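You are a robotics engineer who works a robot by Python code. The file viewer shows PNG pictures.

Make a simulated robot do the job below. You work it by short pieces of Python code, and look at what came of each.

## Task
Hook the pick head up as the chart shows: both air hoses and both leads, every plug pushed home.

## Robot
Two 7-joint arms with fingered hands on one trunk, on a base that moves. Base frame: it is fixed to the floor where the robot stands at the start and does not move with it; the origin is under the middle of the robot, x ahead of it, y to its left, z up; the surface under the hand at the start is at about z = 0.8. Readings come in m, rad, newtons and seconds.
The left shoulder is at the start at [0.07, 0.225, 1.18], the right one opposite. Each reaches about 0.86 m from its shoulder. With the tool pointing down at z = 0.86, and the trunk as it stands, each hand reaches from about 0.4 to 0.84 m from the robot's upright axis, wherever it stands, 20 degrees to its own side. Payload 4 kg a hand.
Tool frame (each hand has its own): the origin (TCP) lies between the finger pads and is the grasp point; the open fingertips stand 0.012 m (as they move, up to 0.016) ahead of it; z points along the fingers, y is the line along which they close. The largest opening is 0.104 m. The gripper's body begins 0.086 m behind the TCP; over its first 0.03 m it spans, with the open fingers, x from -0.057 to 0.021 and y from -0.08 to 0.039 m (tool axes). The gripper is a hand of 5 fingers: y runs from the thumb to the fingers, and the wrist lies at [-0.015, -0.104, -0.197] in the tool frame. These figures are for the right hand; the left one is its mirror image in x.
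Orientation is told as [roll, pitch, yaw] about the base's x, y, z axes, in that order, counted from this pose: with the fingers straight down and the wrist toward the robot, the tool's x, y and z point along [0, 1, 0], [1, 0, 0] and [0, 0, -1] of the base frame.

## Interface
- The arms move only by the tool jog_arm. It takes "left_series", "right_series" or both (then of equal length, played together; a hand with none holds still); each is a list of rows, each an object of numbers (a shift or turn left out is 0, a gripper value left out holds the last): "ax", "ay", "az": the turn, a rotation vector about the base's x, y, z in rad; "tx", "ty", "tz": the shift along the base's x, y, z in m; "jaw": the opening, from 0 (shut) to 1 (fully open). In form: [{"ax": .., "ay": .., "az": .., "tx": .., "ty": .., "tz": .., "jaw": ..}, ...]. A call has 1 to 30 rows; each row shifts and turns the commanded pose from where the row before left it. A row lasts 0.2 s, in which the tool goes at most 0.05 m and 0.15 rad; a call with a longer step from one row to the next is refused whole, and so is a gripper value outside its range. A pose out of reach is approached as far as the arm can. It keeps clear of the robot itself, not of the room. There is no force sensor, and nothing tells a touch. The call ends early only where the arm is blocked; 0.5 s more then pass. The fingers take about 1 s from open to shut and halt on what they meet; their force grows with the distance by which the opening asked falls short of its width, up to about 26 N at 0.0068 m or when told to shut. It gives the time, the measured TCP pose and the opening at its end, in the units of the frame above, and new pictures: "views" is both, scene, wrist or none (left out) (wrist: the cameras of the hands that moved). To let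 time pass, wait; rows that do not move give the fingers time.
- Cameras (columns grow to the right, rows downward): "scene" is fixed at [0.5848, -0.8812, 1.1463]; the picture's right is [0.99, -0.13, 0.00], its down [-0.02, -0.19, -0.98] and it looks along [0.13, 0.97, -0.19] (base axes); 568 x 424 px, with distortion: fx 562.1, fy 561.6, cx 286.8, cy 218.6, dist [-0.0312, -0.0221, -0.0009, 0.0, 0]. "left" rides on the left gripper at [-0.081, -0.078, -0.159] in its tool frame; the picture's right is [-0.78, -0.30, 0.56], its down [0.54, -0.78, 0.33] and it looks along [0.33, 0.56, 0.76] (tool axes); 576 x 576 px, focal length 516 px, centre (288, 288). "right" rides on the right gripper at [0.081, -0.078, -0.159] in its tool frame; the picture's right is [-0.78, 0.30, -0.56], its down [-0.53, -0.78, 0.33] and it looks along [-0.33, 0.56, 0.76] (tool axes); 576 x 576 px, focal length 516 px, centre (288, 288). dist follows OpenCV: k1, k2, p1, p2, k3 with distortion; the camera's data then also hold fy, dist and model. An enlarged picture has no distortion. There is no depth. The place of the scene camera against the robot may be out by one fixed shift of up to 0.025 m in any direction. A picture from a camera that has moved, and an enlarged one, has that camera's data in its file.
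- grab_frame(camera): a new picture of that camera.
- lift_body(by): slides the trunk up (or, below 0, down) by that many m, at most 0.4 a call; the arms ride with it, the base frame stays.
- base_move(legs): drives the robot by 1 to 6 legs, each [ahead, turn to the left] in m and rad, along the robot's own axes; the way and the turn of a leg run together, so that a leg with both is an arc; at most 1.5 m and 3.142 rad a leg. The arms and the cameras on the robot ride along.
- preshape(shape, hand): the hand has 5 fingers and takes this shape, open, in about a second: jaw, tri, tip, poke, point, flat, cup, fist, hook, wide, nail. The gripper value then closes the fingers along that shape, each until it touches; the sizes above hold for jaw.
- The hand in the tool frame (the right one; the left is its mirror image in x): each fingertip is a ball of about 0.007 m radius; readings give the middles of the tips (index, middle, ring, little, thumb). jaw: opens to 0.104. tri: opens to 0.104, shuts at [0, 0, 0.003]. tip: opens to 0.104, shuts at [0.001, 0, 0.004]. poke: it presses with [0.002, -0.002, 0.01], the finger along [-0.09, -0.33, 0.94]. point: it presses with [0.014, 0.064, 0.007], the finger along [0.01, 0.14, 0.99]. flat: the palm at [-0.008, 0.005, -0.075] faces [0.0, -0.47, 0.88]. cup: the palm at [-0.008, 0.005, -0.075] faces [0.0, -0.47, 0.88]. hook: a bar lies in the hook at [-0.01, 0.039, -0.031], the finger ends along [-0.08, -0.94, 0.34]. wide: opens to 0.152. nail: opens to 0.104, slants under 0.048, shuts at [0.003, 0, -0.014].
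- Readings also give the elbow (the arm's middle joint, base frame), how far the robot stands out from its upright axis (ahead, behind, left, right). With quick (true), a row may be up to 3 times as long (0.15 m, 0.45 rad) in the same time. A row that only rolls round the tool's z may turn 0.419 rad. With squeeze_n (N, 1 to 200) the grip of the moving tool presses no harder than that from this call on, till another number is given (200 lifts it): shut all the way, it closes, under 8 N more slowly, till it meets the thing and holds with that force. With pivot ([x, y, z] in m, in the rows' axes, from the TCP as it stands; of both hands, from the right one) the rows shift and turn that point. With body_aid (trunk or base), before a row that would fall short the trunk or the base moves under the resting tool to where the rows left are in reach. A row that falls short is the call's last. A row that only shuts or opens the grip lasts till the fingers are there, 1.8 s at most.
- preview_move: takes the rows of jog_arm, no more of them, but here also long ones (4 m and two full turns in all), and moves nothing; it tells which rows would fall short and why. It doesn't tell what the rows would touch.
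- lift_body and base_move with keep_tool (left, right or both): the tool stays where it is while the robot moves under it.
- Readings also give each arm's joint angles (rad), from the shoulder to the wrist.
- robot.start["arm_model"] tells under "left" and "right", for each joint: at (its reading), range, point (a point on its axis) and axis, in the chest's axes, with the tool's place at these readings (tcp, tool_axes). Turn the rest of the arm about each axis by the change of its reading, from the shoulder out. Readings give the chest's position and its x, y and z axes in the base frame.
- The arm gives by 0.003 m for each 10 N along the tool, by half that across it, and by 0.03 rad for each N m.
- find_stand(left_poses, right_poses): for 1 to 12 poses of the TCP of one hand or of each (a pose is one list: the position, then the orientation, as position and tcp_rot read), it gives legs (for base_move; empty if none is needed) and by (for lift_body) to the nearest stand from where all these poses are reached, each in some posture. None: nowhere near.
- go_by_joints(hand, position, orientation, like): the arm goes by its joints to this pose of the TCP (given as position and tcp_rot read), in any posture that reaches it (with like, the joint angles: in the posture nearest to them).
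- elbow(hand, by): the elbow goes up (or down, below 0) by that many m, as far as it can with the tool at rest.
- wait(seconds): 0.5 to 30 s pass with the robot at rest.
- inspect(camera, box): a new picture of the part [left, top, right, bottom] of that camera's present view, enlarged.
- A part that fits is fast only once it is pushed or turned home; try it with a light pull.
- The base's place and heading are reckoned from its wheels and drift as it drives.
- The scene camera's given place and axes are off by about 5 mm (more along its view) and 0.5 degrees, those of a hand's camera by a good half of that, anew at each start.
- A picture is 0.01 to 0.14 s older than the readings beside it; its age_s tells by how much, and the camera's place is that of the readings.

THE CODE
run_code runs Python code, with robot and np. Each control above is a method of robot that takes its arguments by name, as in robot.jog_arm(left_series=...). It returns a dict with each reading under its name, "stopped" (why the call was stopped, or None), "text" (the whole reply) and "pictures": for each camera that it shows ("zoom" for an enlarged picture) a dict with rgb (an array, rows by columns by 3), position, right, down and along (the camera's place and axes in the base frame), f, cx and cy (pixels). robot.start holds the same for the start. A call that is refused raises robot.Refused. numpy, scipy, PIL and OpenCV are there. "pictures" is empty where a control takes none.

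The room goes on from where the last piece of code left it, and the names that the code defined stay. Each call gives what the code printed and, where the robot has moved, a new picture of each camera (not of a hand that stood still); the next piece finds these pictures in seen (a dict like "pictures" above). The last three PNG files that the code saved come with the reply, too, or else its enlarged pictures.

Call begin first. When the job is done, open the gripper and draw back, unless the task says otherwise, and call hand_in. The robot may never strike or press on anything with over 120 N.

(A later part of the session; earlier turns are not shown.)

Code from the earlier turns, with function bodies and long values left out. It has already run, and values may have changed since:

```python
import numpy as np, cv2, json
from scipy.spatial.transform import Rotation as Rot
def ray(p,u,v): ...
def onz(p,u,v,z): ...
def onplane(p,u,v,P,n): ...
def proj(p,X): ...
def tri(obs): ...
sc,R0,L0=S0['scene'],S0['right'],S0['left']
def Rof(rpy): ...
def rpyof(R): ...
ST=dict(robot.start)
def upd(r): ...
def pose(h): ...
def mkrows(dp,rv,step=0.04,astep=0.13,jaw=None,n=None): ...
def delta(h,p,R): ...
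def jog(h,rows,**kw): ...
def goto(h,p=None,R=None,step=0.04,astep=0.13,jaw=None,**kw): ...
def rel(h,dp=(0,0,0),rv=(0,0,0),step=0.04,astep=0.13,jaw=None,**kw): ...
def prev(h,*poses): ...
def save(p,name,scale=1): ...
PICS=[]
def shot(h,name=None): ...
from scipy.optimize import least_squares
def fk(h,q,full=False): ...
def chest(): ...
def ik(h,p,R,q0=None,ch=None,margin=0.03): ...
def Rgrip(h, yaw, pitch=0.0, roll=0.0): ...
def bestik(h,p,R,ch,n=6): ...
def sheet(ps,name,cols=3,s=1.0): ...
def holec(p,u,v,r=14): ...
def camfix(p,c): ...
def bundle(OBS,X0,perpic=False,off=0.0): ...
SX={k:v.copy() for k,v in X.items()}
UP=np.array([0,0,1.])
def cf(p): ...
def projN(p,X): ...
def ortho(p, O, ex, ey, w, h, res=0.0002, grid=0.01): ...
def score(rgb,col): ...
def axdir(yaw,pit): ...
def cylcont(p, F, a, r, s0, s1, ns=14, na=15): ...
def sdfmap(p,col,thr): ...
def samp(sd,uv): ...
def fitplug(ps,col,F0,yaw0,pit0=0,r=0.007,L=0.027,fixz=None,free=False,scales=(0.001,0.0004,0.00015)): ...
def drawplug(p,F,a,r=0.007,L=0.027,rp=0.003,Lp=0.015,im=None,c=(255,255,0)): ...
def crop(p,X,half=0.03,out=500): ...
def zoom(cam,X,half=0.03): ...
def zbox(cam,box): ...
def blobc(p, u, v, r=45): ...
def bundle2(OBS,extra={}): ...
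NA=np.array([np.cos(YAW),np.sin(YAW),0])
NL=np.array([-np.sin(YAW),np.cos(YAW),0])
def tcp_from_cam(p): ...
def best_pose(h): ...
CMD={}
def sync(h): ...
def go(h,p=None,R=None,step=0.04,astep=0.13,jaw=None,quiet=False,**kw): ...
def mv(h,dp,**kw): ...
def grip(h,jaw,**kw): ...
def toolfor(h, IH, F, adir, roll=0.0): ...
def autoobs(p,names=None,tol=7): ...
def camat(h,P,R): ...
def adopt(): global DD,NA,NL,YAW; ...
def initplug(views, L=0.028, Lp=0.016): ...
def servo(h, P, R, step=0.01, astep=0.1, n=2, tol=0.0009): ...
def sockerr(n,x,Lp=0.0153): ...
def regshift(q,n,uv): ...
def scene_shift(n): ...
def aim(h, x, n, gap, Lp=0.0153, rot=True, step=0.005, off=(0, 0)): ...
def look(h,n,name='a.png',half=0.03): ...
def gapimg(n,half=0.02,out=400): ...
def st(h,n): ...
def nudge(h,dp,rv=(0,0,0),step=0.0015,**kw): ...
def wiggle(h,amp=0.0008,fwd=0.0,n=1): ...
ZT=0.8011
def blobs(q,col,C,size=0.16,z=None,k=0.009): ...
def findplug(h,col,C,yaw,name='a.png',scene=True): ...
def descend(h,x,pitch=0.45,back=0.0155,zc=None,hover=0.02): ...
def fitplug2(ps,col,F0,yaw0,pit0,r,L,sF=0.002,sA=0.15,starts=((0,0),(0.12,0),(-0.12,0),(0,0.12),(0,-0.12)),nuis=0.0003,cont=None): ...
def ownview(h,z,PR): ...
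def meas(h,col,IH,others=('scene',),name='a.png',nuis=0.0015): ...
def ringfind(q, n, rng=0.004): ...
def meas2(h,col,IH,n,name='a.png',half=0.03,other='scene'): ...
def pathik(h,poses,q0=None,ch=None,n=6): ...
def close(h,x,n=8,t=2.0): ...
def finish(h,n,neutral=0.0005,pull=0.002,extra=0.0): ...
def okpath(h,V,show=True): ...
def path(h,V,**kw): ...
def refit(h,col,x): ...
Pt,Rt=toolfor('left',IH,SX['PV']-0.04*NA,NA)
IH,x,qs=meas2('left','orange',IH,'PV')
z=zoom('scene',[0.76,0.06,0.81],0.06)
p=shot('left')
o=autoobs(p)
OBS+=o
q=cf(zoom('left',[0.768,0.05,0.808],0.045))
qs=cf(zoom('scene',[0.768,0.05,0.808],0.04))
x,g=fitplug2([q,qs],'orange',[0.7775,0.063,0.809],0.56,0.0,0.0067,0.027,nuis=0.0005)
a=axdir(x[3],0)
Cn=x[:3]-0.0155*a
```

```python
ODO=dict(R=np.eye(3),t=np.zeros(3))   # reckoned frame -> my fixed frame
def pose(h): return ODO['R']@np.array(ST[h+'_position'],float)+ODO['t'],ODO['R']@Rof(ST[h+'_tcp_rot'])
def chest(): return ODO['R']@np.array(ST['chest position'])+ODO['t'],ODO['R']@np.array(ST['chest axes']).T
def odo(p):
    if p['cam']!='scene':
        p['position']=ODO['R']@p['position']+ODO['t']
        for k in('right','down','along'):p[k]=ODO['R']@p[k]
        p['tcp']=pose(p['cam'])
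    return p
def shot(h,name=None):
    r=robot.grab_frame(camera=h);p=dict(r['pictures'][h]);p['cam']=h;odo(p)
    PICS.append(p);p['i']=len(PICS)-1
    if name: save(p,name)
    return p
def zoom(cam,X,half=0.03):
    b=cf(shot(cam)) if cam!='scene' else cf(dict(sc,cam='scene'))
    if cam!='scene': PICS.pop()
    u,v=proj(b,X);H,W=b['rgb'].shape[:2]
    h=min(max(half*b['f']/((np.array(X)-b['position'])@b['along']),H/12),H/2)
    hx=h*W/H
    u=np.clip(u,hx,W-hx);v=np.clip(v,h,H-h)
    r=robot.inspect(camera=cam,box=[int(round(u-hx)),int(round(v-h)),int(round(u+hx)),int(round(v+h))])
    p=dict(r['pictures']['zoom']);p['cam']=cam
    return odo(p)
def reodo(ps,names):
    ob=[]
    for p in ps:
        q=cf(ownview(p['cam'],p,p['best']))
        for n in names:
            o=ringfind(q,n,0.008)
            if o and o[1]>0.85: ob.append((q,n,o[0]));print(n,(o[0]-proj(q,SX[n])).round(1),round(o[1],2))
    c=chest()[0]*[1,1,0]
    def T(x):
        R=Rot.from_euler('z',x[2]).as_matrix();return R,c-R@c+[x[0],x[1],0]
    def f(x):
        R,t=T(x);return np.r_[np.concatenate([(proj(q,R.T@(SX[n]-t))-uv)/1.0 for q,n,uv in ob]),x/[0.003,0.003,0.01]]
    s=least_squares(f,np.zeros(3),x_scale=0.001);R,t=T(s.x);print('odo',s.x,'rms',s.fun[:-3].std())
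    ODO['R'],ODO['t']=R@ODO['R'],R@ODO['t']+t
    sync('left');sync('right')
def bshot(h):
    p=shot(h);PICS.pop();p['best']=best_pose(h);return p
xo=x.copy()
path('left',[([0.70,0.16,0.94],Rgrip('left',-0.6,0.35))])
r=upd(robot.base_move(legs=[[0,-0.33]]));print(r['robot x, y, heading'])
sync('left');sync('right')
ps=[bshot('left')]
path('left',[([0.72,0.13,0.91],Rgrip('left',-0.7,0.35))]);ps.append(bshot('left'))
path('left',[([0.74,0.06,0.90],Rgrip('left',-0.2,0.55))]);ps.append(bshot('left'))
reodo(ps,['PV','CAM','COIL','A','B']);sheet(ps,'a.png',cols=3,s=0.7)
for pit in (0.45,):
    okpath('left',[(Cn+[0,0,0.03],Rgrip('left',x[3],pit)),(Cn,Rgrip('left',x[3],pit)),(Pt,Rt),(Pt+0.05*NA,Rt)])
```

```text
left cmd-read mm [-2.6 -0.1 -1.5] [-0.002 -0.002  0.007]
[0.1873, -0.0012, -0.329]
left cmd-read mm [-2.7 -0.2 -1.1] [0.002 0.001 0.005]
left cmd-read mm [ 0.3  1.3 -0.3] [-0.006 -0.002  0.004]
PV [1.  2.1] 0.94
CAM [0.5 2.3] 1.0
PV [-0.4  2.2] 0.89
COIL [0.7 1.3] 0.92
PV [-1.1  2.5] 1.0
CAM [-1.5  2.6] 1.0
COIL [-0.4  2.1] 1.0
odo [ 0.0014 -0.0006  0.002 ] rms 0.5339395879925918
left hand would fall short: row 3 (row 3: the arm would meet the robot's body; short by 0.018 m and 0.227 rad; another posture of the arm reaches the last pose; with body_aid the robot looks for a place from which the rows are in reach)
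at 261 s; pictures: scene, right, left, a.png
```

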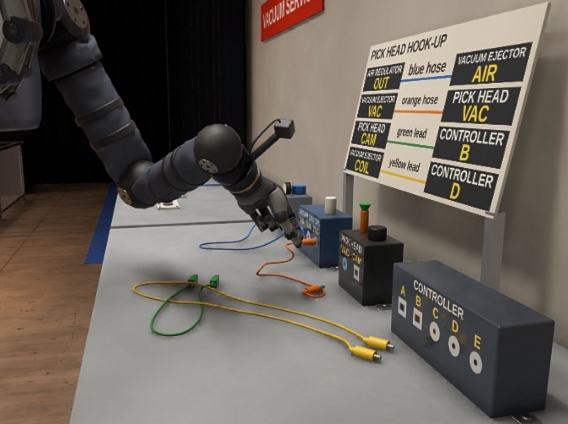

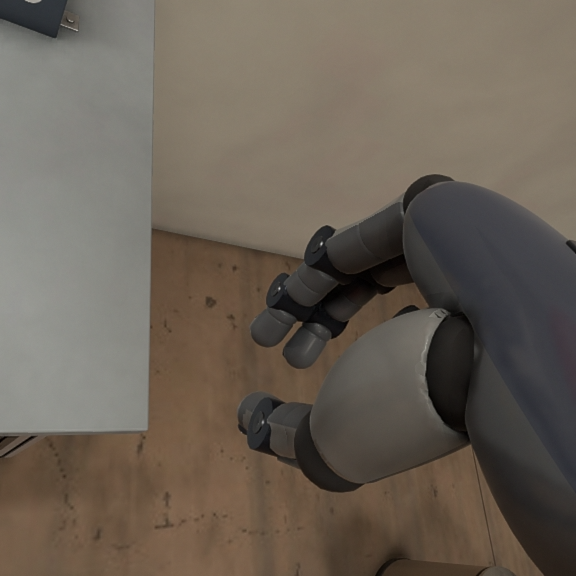

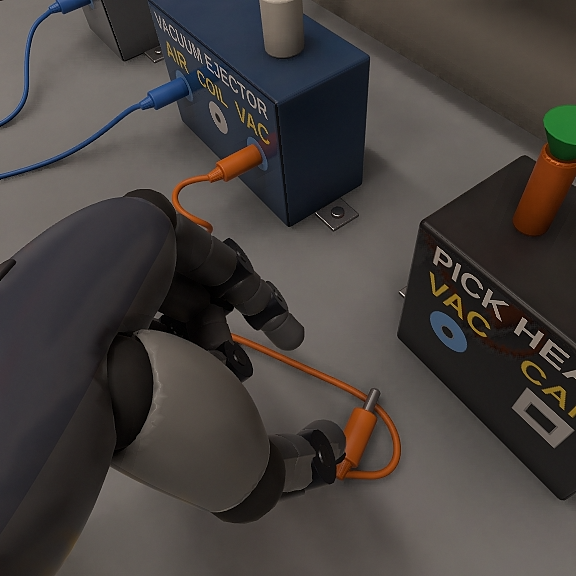

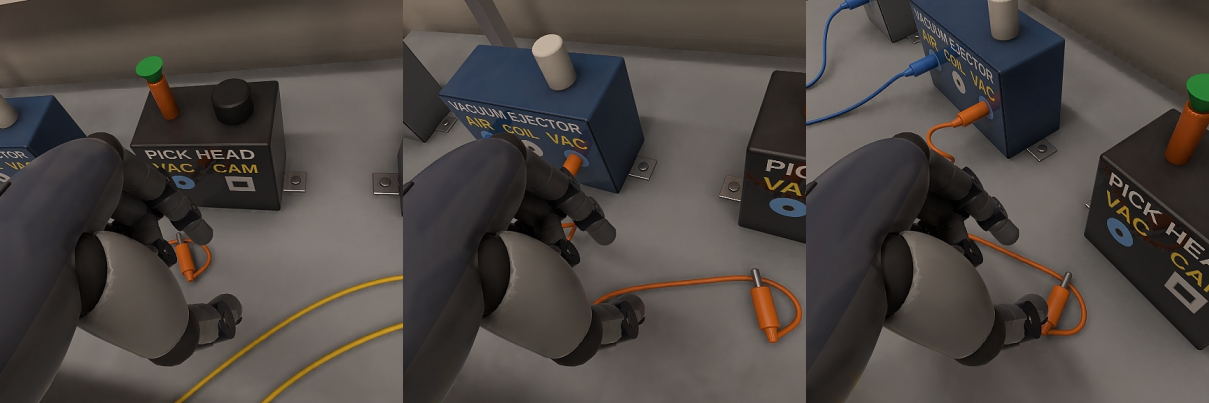

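```python
print(ST['left_joint angles'],ST['left_elbow'])
for pit in (0.45,0.35):
  for hv in (0.03,0.02):
    V=[(Cn+[0,0,0.04],Rgrip('left',0.1,pit)),(Cn+[0,0,hv],Rgrip('left',0.4,pit)),(Cn+[0,0,hv],Rgrip('left',x[3],pit)),(Cn,Rgrip('left',x[3],pit))]
    print(pit,hv,end=' ');okpath('left',V)
pathik('left',V);
for bh,dz in ((-0.33,-0.08),(-0.5,0),(-0.5,-0.05),(-0.6,0)):
    print(bh,dz);pathik('left',V[2:],ch=(np.array([0.185,0,1.27+dz]),Rot.from_euler('z',bh).as_matrix()))
```

```text
[0.318, 0.325, -0.658, 1.885, -0.415, -2.009, 2.286] [0.4631, 0.2428, 0.9754]
0.45 0.03 left hand would fall short: row 3 (row 3: the arm would meet the robot's body; short by 0.001 m and 0.105 rad; another posture of the arm reaches the last pose; with body_aid the robot looks for a place from which the rows are in reach)
0.45 0.02 every row is in reach
0.35 0.03 left hand would fall short: row 4 (row 4: the arm would meet the robot's body; short by 0.0 m and 0.192 rad; another posture of the arm reaches the last pose; with body_aid the robot looks for a place from which the rows are in reach)
0.35 0.02 left hand would fall short: row 4 (row 4: the arm would meet the robot's body; short by 0.0 m and 0.087 rad; another posture of the arm reaches the last pose; with body_aid the robot looks for a place from which the rows are in reach)
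[0.764 0.054 0.85 ] [ 0.38 -0.04 -0.3   1.46 -0.67 -1.98  2.18] 0.0 [0.45 0.12 0.97]
[0.764 0.054 0.83 ] [ 0.47 -0.19 -0.1   1.21 -0.82 -1.98  2.39] 0.0 [0.46 0.08 0.99]
[0.764 0.054 0.83 ] [ 0.56 -0.28  0.09  1.08 -0.94 -1.98  2.51] 0.0 [0.47 0.04 1.01]
[0.764 0.054 0.81 ] [ 0.56 -0.28  0.1   1.01 -0.93 -1.93  2.56] 0.0 [0.47 0.05 1.01]
-0.33 -0.08
[0.764 0.054 0.83 ] [ 0.56 -0.37  0.17  1.31 -1.15 -1.98  2.28] 0.0221 [0.46 0.02 0.94]
[0.764 0.054 0.81 ] [ 0.57 -0.37  0.18  1.25 -1.14 -1.98  2.33] 0.0206 [0.46 0.02 0.94]
-0.5 0
[0.764 0.054 0.83 ] [ 0.47 -0.24  0.27  1.29 -1.02 -1.98  2.41] 0.0 [0.46 0.02 0.99]
[0.764 0.054 0.81 ] [ 0.46 -0.23  0.28  1.23 -1.   -1.93  2.45] 0.0 [0.46 0.02 0.99]
-0.5 -0.05
[0.764 0.054 0.83 ] [ 0.53 -0.34  0.38  1.41 -1.23 -1.98  2.24] 0.0 [ 0.46 -0.01  0.96]
[0.764 0.054 0.81 ] [ 0.51 -0.34  0.4   1.37 -1.21 -1.94  2.28] 0.0 [ 0.45 -0.01  0.96]
-0.6 0
[0.764 0.054 0.83 ] [ 0.42 -0.21  0.37  1.4  -1.04 -1.98  2.35] 0.0 [0.46 0.01 0.98]
[0.764 0.054 0.81 ] [ 0.42 -0.2   0.39  1.34 -1.02 -1.93  2.4 ] 0.0 [0.46 0.01 0.98]
at 261 s; pictures: scene
```

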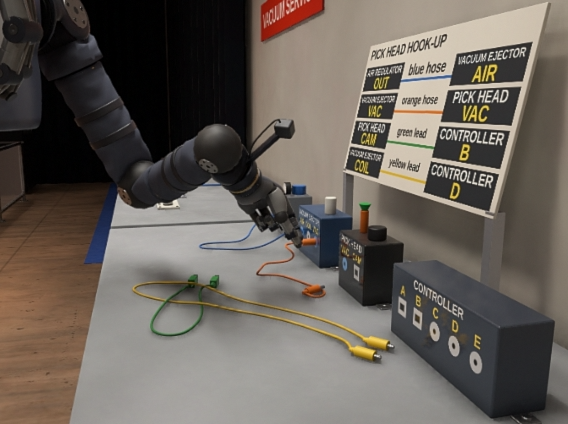

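```python
upd(robot.lift_body(by=0.04));sync('left');sync('right')
pit=0.45
V=[(Cn+[0,0,0.045],Rgrip('left',0.1,pit)),(Cn+[0,0,0.025],Rgrip('left',x[3],pit)),(Cn,Rgrip('left',x[3],pit)),(Pt,Rt),(Pt+0.05*NA,Rt)]
if okpath('left',V):
    path('left',V[:2],step=0.02,astep=0.1)
    print(ST['left_joint angles'],ST['left_elbow'])
    x,g,im=refit('left','orange',np.r_[xo[:2],0.8078,xo[3],0,0.0067,0.027]);save(im,'a.png')
```

```text
every row is in reach
left cmd-read mm [ 1.2  0.3 -0.4] [0.009 0.005 0.004]
left cmd-read mm [1.2 0.2 0.1] [0.004 0.004 0.   ]
[0.553, -0.073, -0.34, 0.981, -0.492, -2.011, 2.848] [0.4908, 0.0966, 1.0389]
flat [0.7772 0.0633 0.8078 0.5948 0.    ] 0.6226415094339622
at 265 s; pictures: scene, right, left, a.png
```

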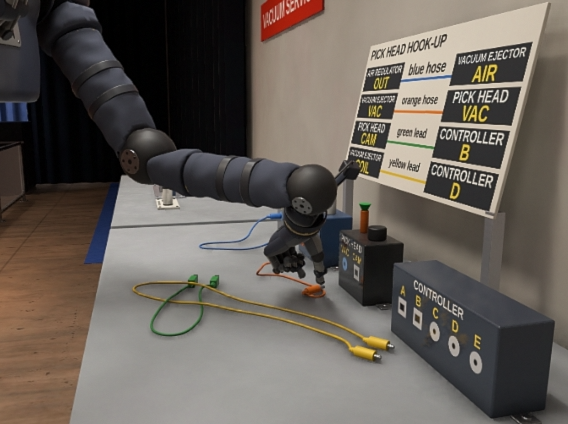

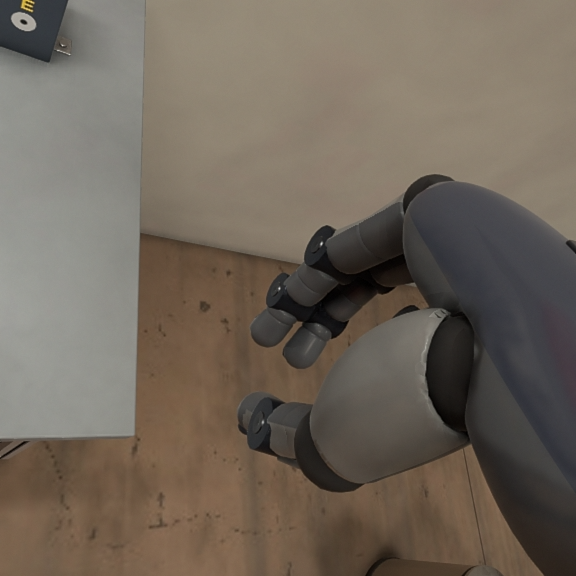

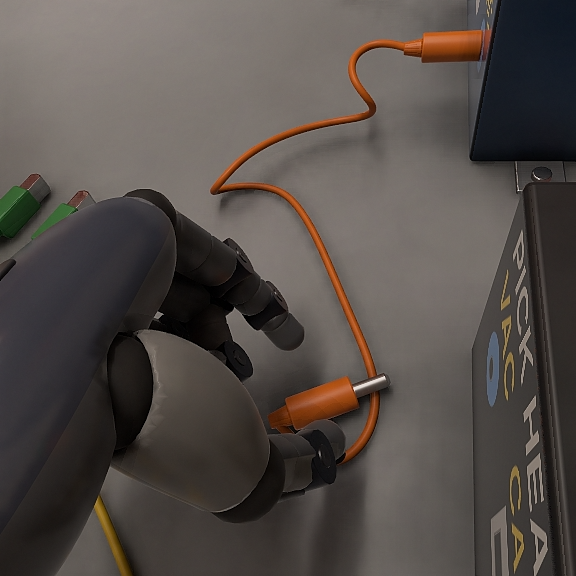

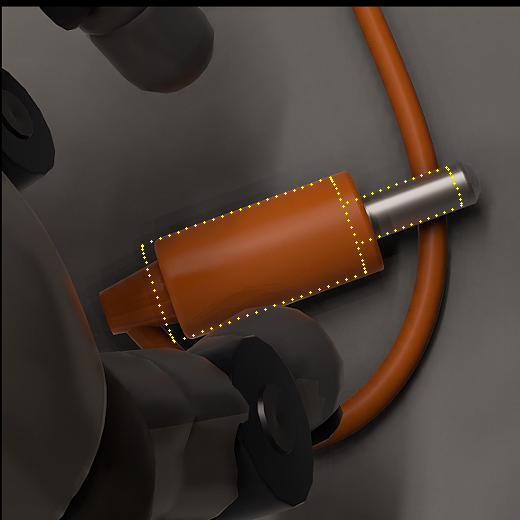

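```python
x[:3]+=0.0025*axdir(x[3],0)
x,g,im=refit('left','orange',x)
def descend(h,x,pitch=0.45,back=0.0155,zc=None,hover=0.02,side=0.0,roll=0.0):
    zc=ZT+0.0063 if zc is None else zc
    a=axdir(x[3],0);Cn=x[:3]-back*axdir(*x[3:5]);Rg=Rgrip(h,x[3],pitch,roll);Pg=np.r_[Cn[:2],zc]-Rg@np.array([0,0,0.0035])+side*np.cross(UP,a)
    assert okpath(h,[(Pg+[0,0,hover],Rg),(Pg,Rg)],False)
    servo(h,Pg+[0,0,hover],Rg,step=0.02)
    Pm,Rm=best_pose(h)
    go(h,CMD[h][0]+Pg-Pm,step=0.005,quiet=True)
    Pm,Rm=best_pose(h);print('down err',((Pg-Pm)*1000).round(1))
    return Cn,Pg,Rg
grip('left',0.18)
Cn,Pg,Rg=descend('left',x,zc=ZT+0.006,hover=0.017,side=0.002,roll=0.04,back=0.0145)
zo=zoom('left',Cn,0.035);z1=zoom('scene',Cn,0.03)
sheet([im,zo,z1],'a.png',cols=3)
```

```text
flat [ 0.7793  0.0647  0.8078  0.5919 -0.0002] 0.8490566037735849
width 0.0155 [[-0.0001, 0.014, 0.0041], [0.0092, -0.0037, -0.0476], [0.0005, -0.0161, 0.0033]]
left at [0.7649 0.0568 0.8268] err mm [0.1 0.5 0.4] [-0.005 -0.004 -0.002]
down err [ 0.5  0.7 -2. ]
at 268 s; pictures: scene, left, a.png
```

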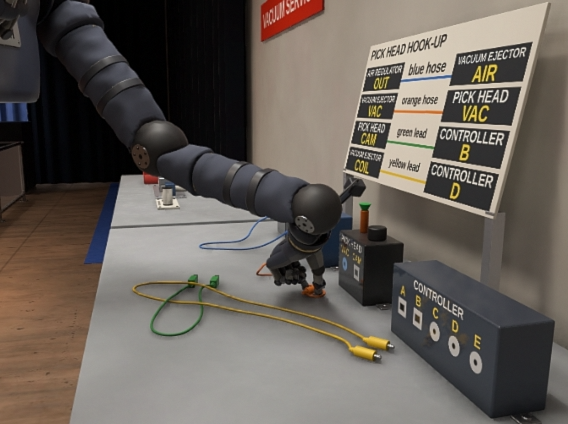

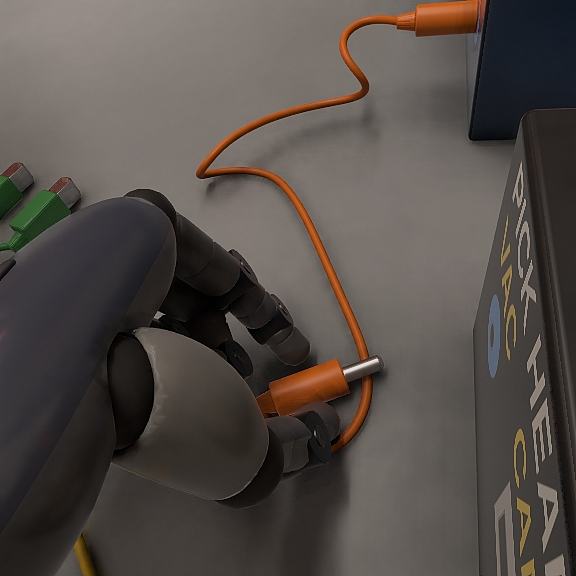

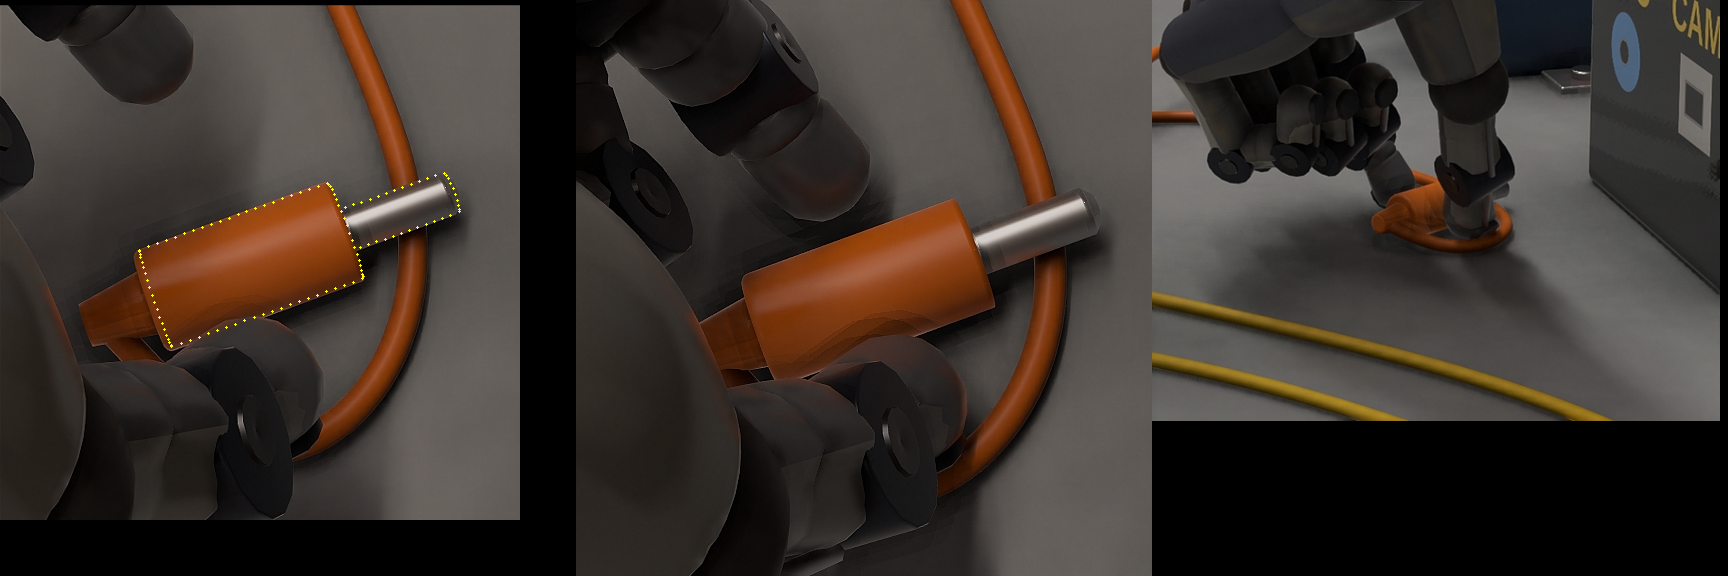

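```python
IH=close('left',x,n=6);print(IH)
IH['F']+=[-0.0005,0.0005,-0.0003]
Pt,Rt=toolfor('left',IH,SX['PV']-0.03*NA,NA)
mv('left',[0,0,0.015],step=0.006,quiet=True)
Pm,Rm=best_pose('left')
assert okpath('left',[(Pt-0.01*NA,Rt),(Pt,Rt)])
go('left',CMD['left'][0]+Pt-Pm,Rt@Rm.T@CMD['left'][1],step=0.015,astep=0.1)
IH,x,qs=meas2('left','orange',IH,'PV',half=0.04)
```

```text
width 0.0056 [[-0.0011, 0.0108, 0.0037], [0.0087, -0.0023, -0.0519], [-0.0009, -0.0128, 0.004]]
w 0.0055 [[-0.0011, 0.0108, 0.0037], [-0.0009, -0.0128, 0.004]]
{'F': array([-0.0131, -0.0006,  0.0127]), 'a': array([-0.8998, -0.0011,  0.4364])}
every row is in reach
left cmd-read mm [ 1.4 -1.1 -1.8] [ 0.002  0.    -0.   ]
shift [-0.7 -0.6 -0.4] 1.0 [-0.3  0.1 -0.1] 1.0 good 0.46 in hand {'F': array([-0.013 , -0.0027,  0.0117]), 'a': array([-0.9023, -0.0131,  0.4309])} w 0.0069
tip from PV along,left,up mm [-13.83  -2.49   0.89] yaw,pitch -0.011 0.009
at 273 s; pictures: scene, left, a.png
```

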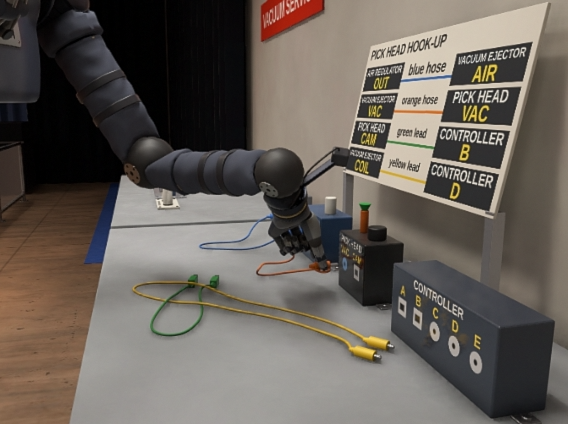

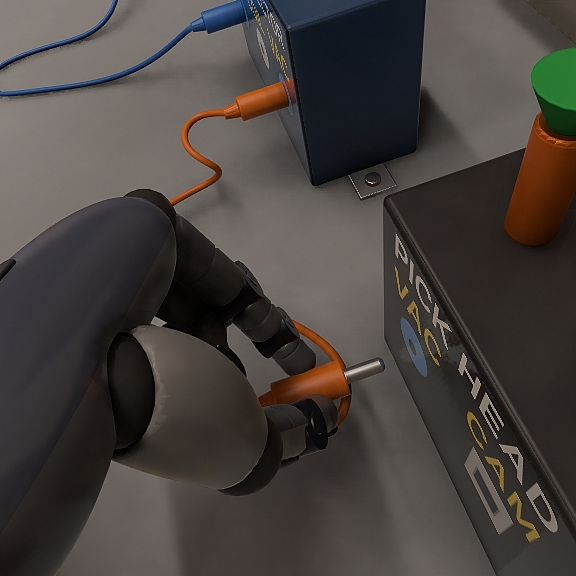

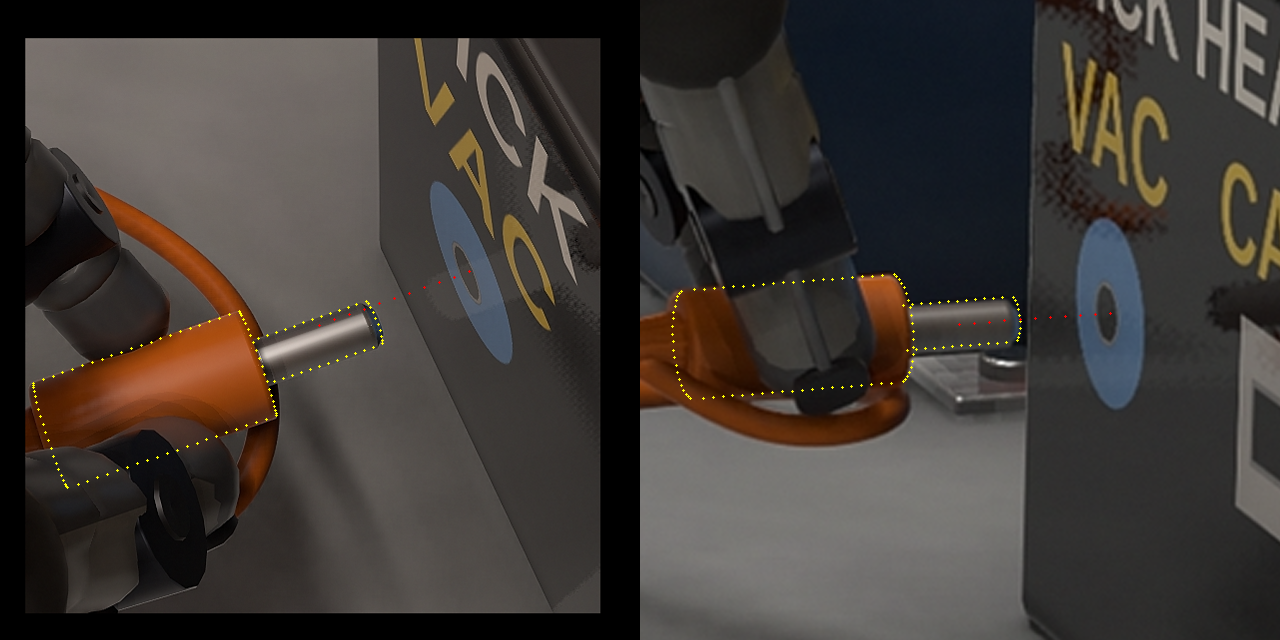

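```python
aim('left',x,'PV',0.005,off=(0,-0.0002))
IH,x,qs=meas2('left','orange',IH,'PV')
def tiperr(x,n,Lp):
    T=x[:3]+axdir(*x[3:5])*Lp-SX[n];return np.array([T@NA,T@NL,T[2]])
e=tiperr(x,'PV',0.0153)
if abs(e[1])<0.002 and abs(e[2])<0.002 and ST['left_grip_width']>0.004:
    nudge('left',0.002*NA-e[1]*NL-e[2]*UP)
    nudge('left',(-e[0]-0.002+0.0055)*NA);st('left','PV')
    look('left','PV','b.png')
```

```text
shift [-0.8  0.2  0. ] 1.0 [-0.3  0.1  0. ] 1.0 good 0.48 in hand {'F': array([-0.0131, -0.0029,  0.0117]), 'a': array([-0.9053, -0.0376,  0.4231])} w 0.0069
tip from PV along,left,up mm [-5.35 -1.24  0.16] yaw,pitch -0.025 0.007
tcp [-26.3   2.9   4.7] cmd-meas [ 1.6 -0.1 -0.7] [-0.444 -0.002  1.707] w 0.0069
tcp from socket [-26.3   2.9   4.7] cmd-meas [ 1.6 -0.1 -0.7] w 0.0069
at 276 s; pictures: scene, left, a.png, b.png
```

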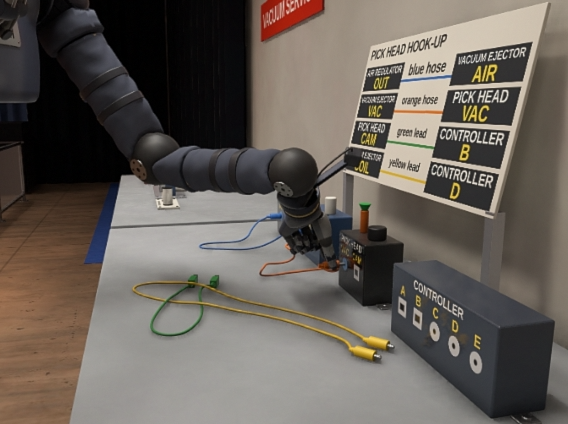

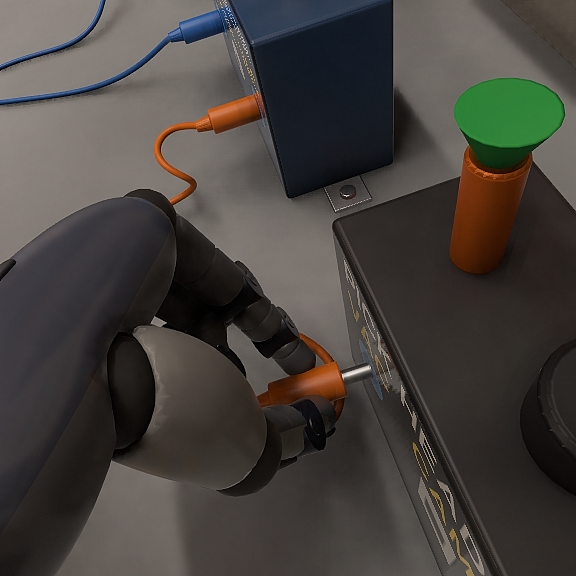

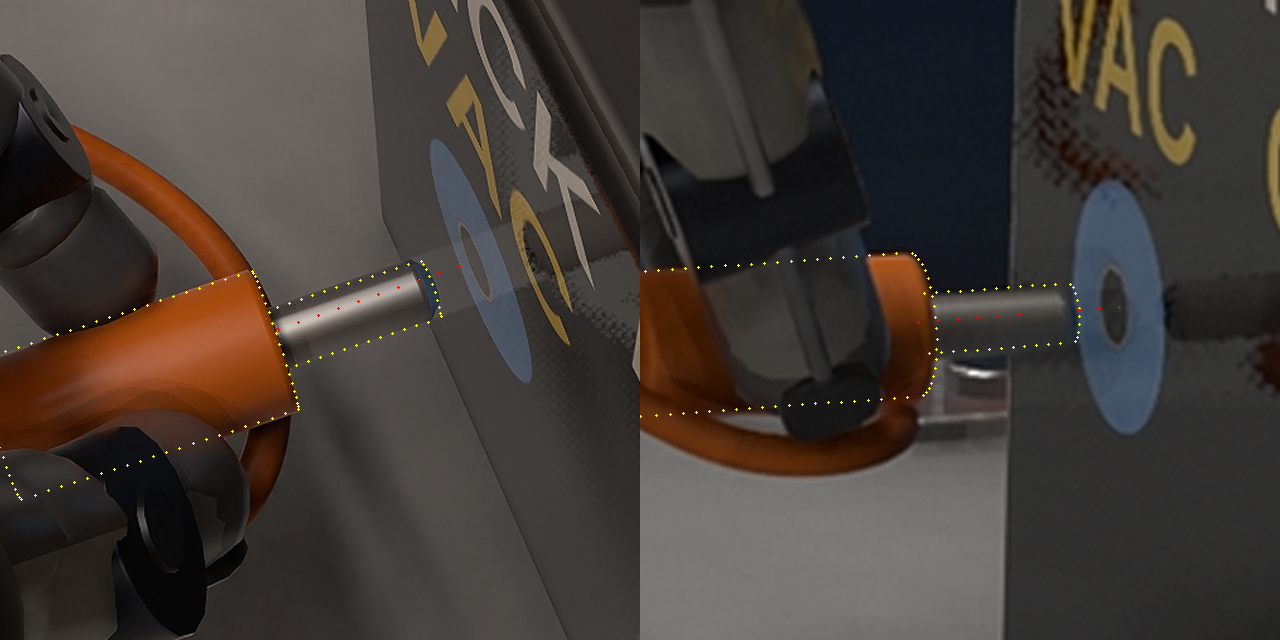

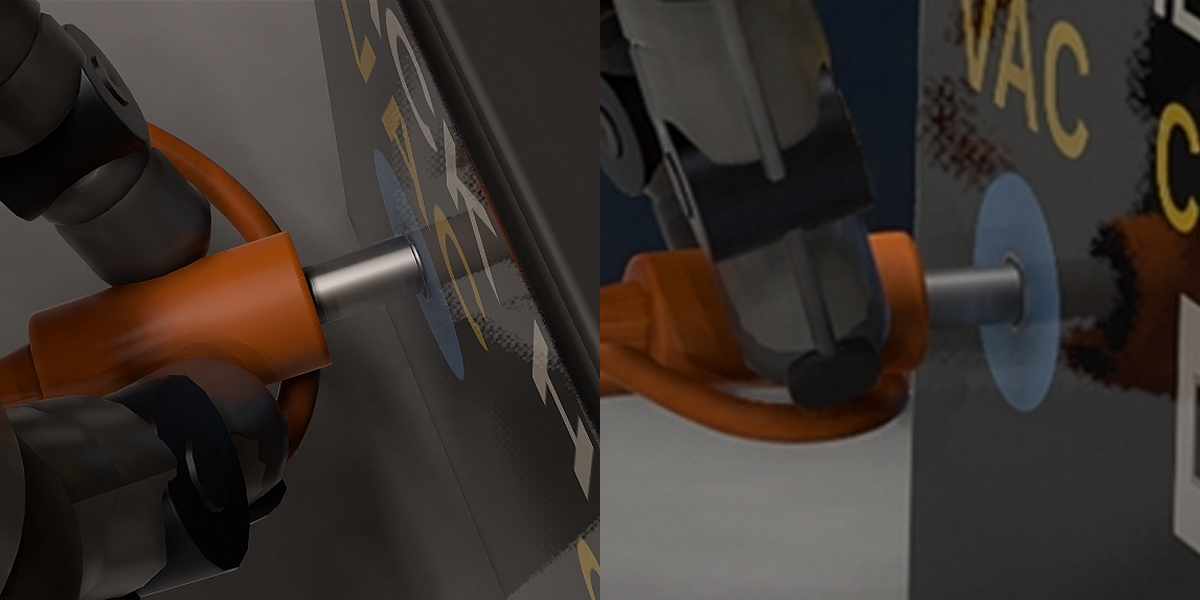

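```python
grip('left',0.0,squeeze_n=16)
nudge('left',0.005*NA);st('left','PV');ims=[gapimg('PV',0.025)]
nudge('left',-0.001*NA)
grip('left',0.18,squeeze_n=200);ims.append(gapimg('PV',0.025))
sheet(ims,'a.png',cols=2);look('left','PV','b.png')
```

```text
width 0.0053 [[-0.0033, 0.0086, 0.0046], [0.0075, -0.0019, -0.0568], [-0.0015, -0.0121, 0.003]]
tcp [-22.    2.3   5.7] cmd-meas [ 2.4  0.5 -1.7] [-0.444 -0.002  1.706] w 0.0047
width 0.017 [[0.0001, 0.0155, 0.0043], [0.0083, -0.0051, -0.0493], [-0.0011, -0.0186, 0.0033]]
tcp from socket [-22.4   4.4   4.5] cmd-meas [ 1.7 -1.6 -0.5] w 0.017
at 280 s; pictures: scene, left, a.png, b.png
```

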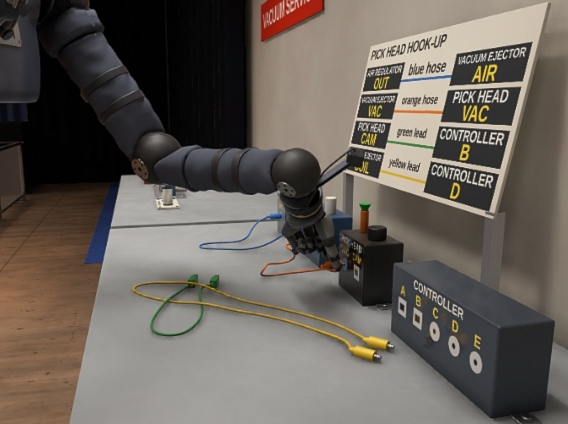

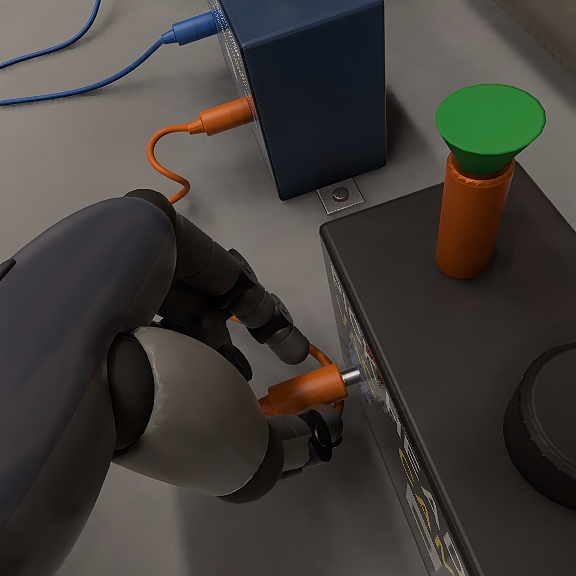

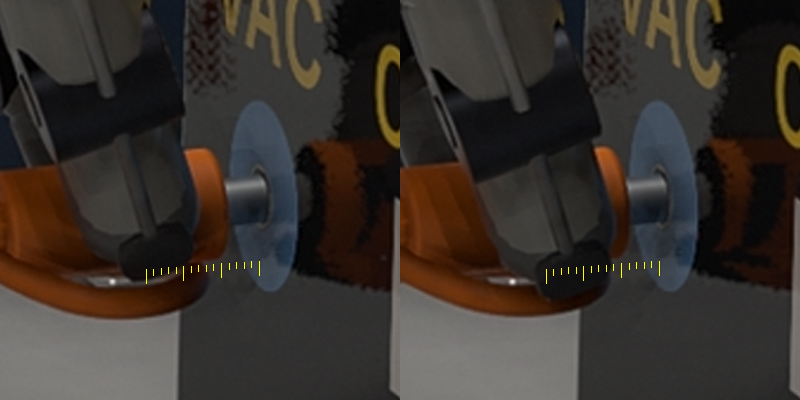

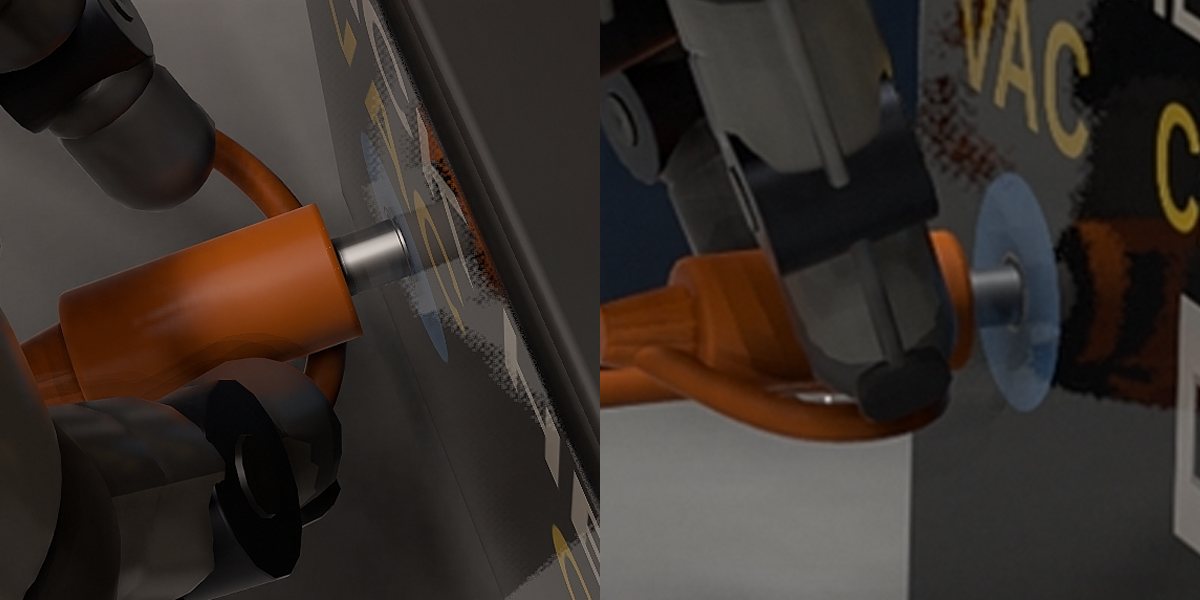

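```python
P,R=best_pose('left');tg=SX['PV']-0.024*NA+0.001*NL+0.0005*UP
nudge('left',tg-P,step=0.003);st('left','PV')
grip('left',0.0);ims=[gapimg('PV',0.025)]
nudge('left',0.0012*UP,rv=0.04*NL);st('left','PV');ims.append(gapimg('PV',0.025))
wiggle('left',0.0008,0.006);st('left','PV');ims.append(gapimg('PV',0.025))
wiggle('left',0.0008,0.004);st('left','PV');ims.append(gapimg('PV',0.025))
sheet(ims,'a.png',cols=4);look('left','PV','b.png')
```

```text
tcp [-22.9   1.4   0.9] cmd-meas [ 0.6 -2.1 -0.9] [-0.444 -0.004  1.708] w 0.017
width 0.0047 [[-0.0012, 0.0117, 0.0037], [0.0092, -0.0028, -0.053], [0.0, -0.0109, 0.0033]]
tcp [-23.6  -0.    2.6] cmd-meas [ 1.3 -0.6 -1.4] [-0.406  0.004  1.708] w 0.0049
tcp [-21.4   0.6   1.4] cmd-meas [ 5.1 -1.3 -0.1] [-0.403  0.002  1.711] w 0.0049
tcp [-19.5   0.6   1.9] cmd-meas [ 7.2 -1.2 -0.7] [-0.401  0.003  1.712] w 0.0049
tcp from socket [-19.5   0.6   1.9] cmd-meas [ 7.2 -1.2 -0.7] w 0.0049
at 288 s; pictures: scene, left, a.png, b.png
```

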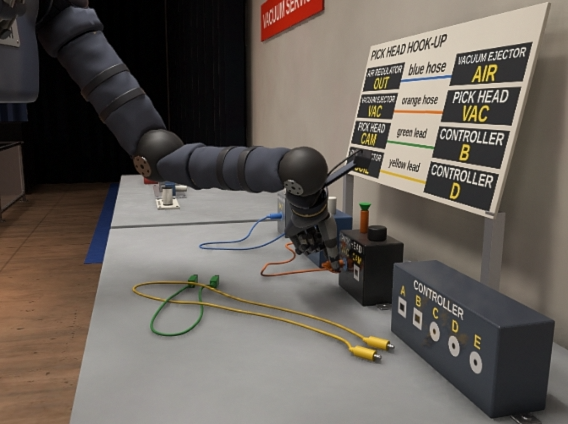

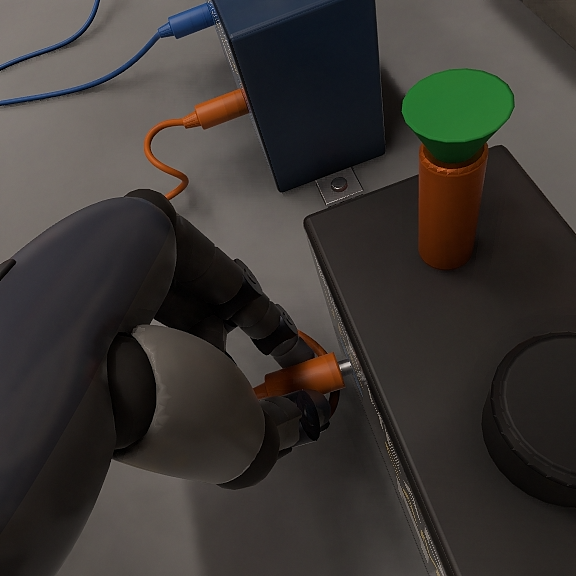

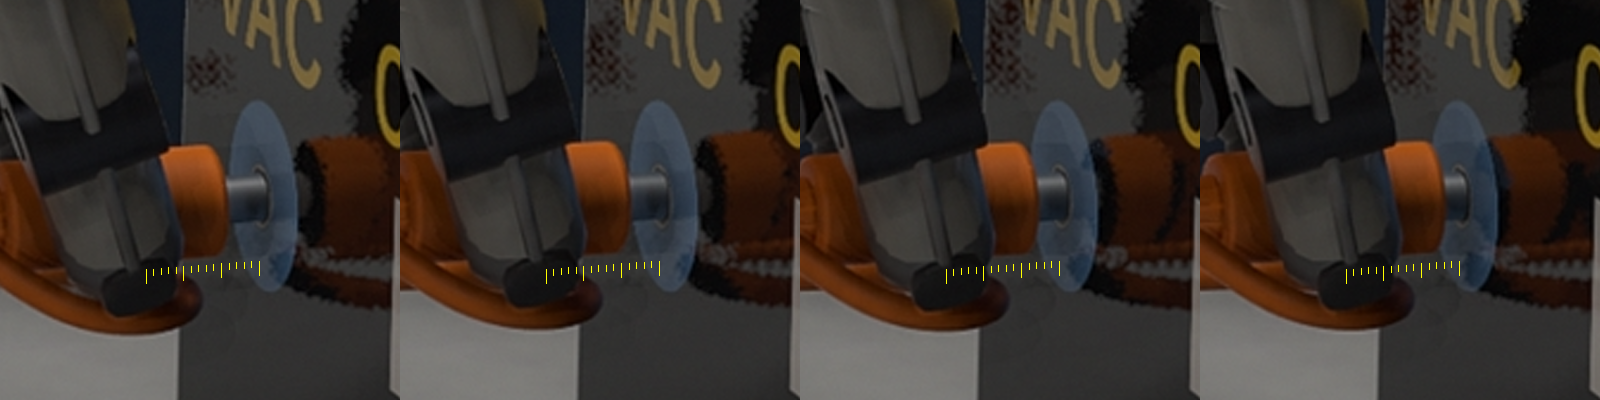

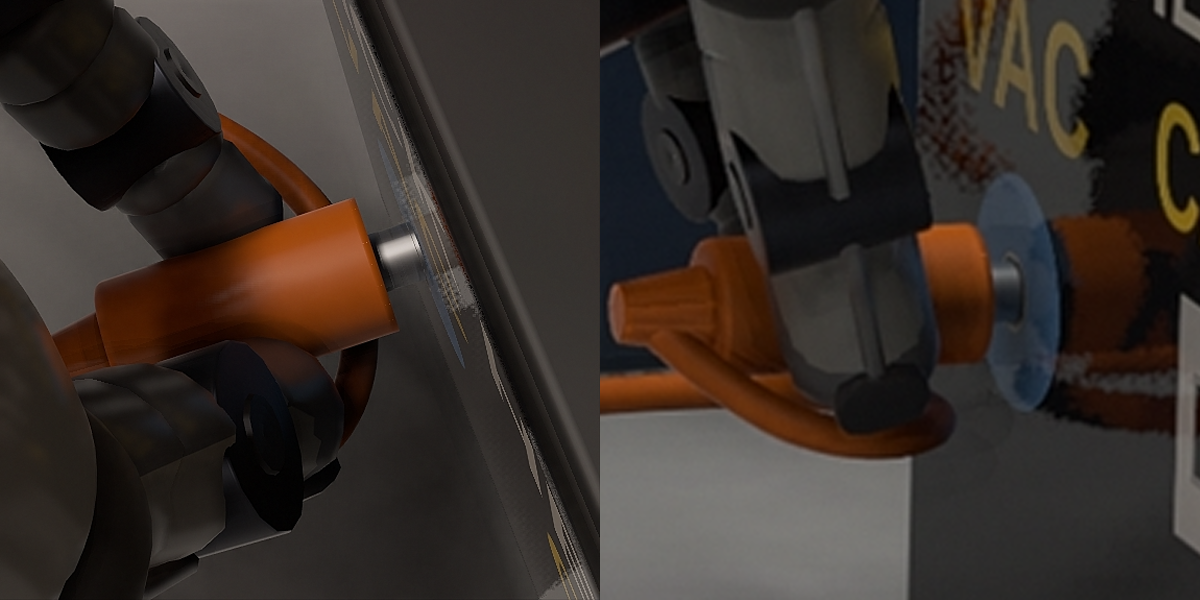

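```python
ims=[]
for d in (0.003,0.0025):
    wiggle('left',0.0008,d);st('left','PV');ims.append(gapimg('PV',0.025))
sheet(ims,'a.png',cols=2);look('left','PV','b.png')
```

```text
tcp [-14.5   0.2   2.6] cmd-meas [ 5.2 -0.8 -1.4] [-0.402  0.003  1.715] w 0.0045
tcp [-14.7   0.2   2.1] cmd-meas [ 7.9 -0.8 -0.9] [-0.402  0.002  1.714] w 0.0045
tcp from socket [-14.7   0.2   2.1] cmd-meas [ 7.9 -0.8 -0.9] w 0.0045
at 292 s; pictures: scene, left, a.png, b.png
```

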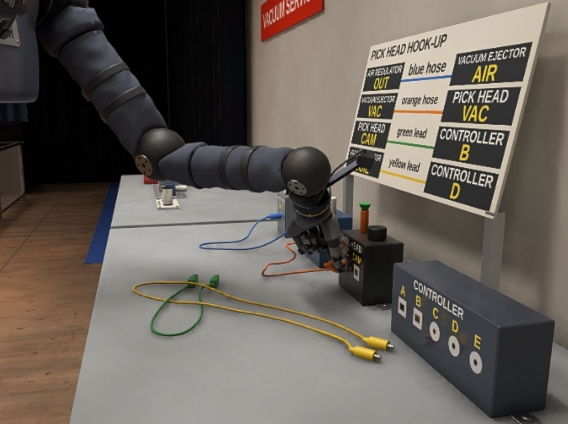

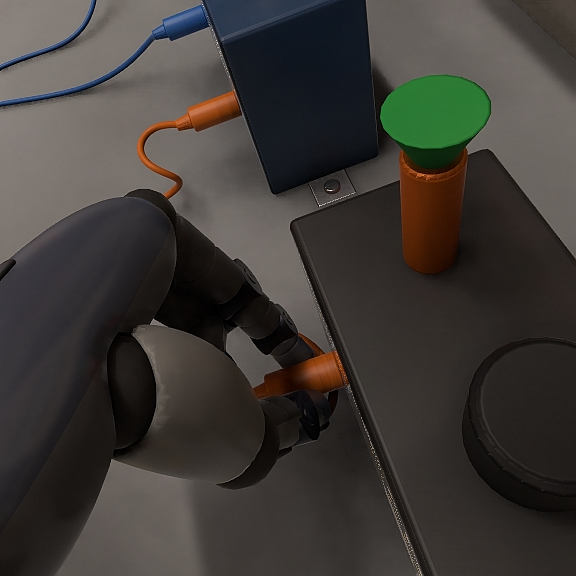

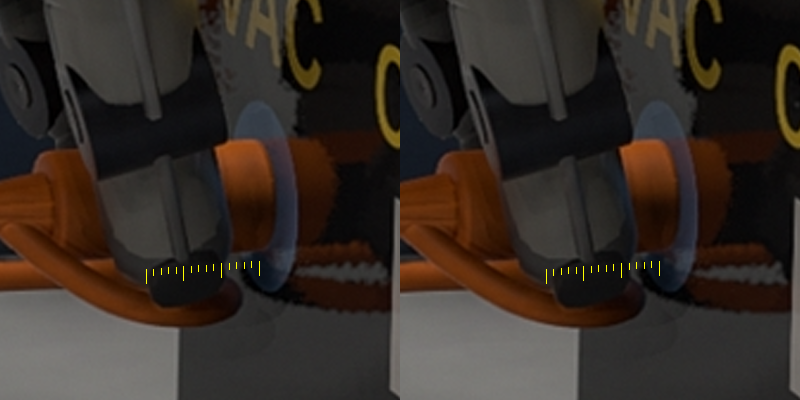

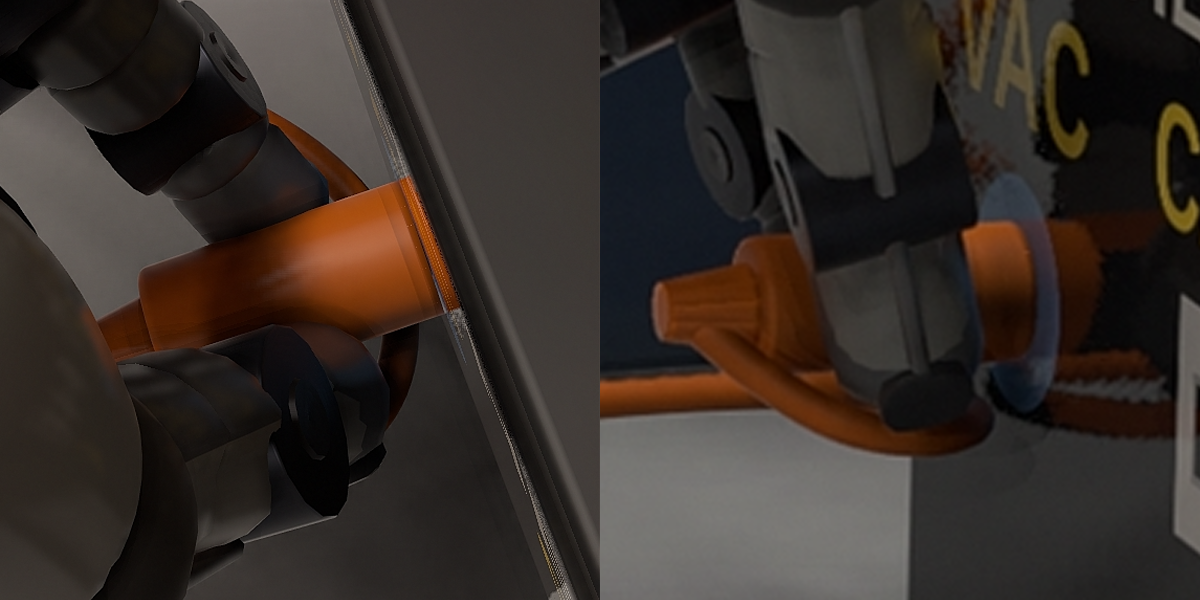

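```python
finish('left','PV',neutral=0.0005)
path('left',[([0.70,0.14,0.93],Rgrip('left',-0.6,0.35)),([0.62,0.18,0.93],Rgrip('left',-1.0,0.0))],jaw=0.3)
p=shot('left')
zs_=zoom('scene',[0.58,0.14,0.81],0.04);zo=zoom('left',[0.58,0.14,0.81],0.05)
sheet([zo,zs_],'b.png',cols=2)
```

```text
tcp [-14.7   0.2   2.1] cmd-meas [ 7.9 -0.8 -0.9] [-0.402  0.002  1.714] w 0.0045
tcp [-16.   -0.3   1.2] cmd-meas [-0.2 -0.4  0. ] [-0.409  0.004  1.709] w 0.0045
tcp [-16.6   0.1   1.5] cmd-meas [-1.6 -0.7 -0.3] [-0.41   0.004  1.71 ] w 0.0045
width 0.024 [[-0.0004, 0.0189, 0.004], [0.008, -0.0038, -0.0483], [0.0003, -0.0194, 0.0029]]
left cmd-read mm [-0.1  1.3  1.2] [-0.    -0.002  0.001]
left cmd-read mm [-1.7  0.4  2.1] [ 0.004 -0.     0.002]
at 302 s; pictures: scene, left, a.png, b.png
```

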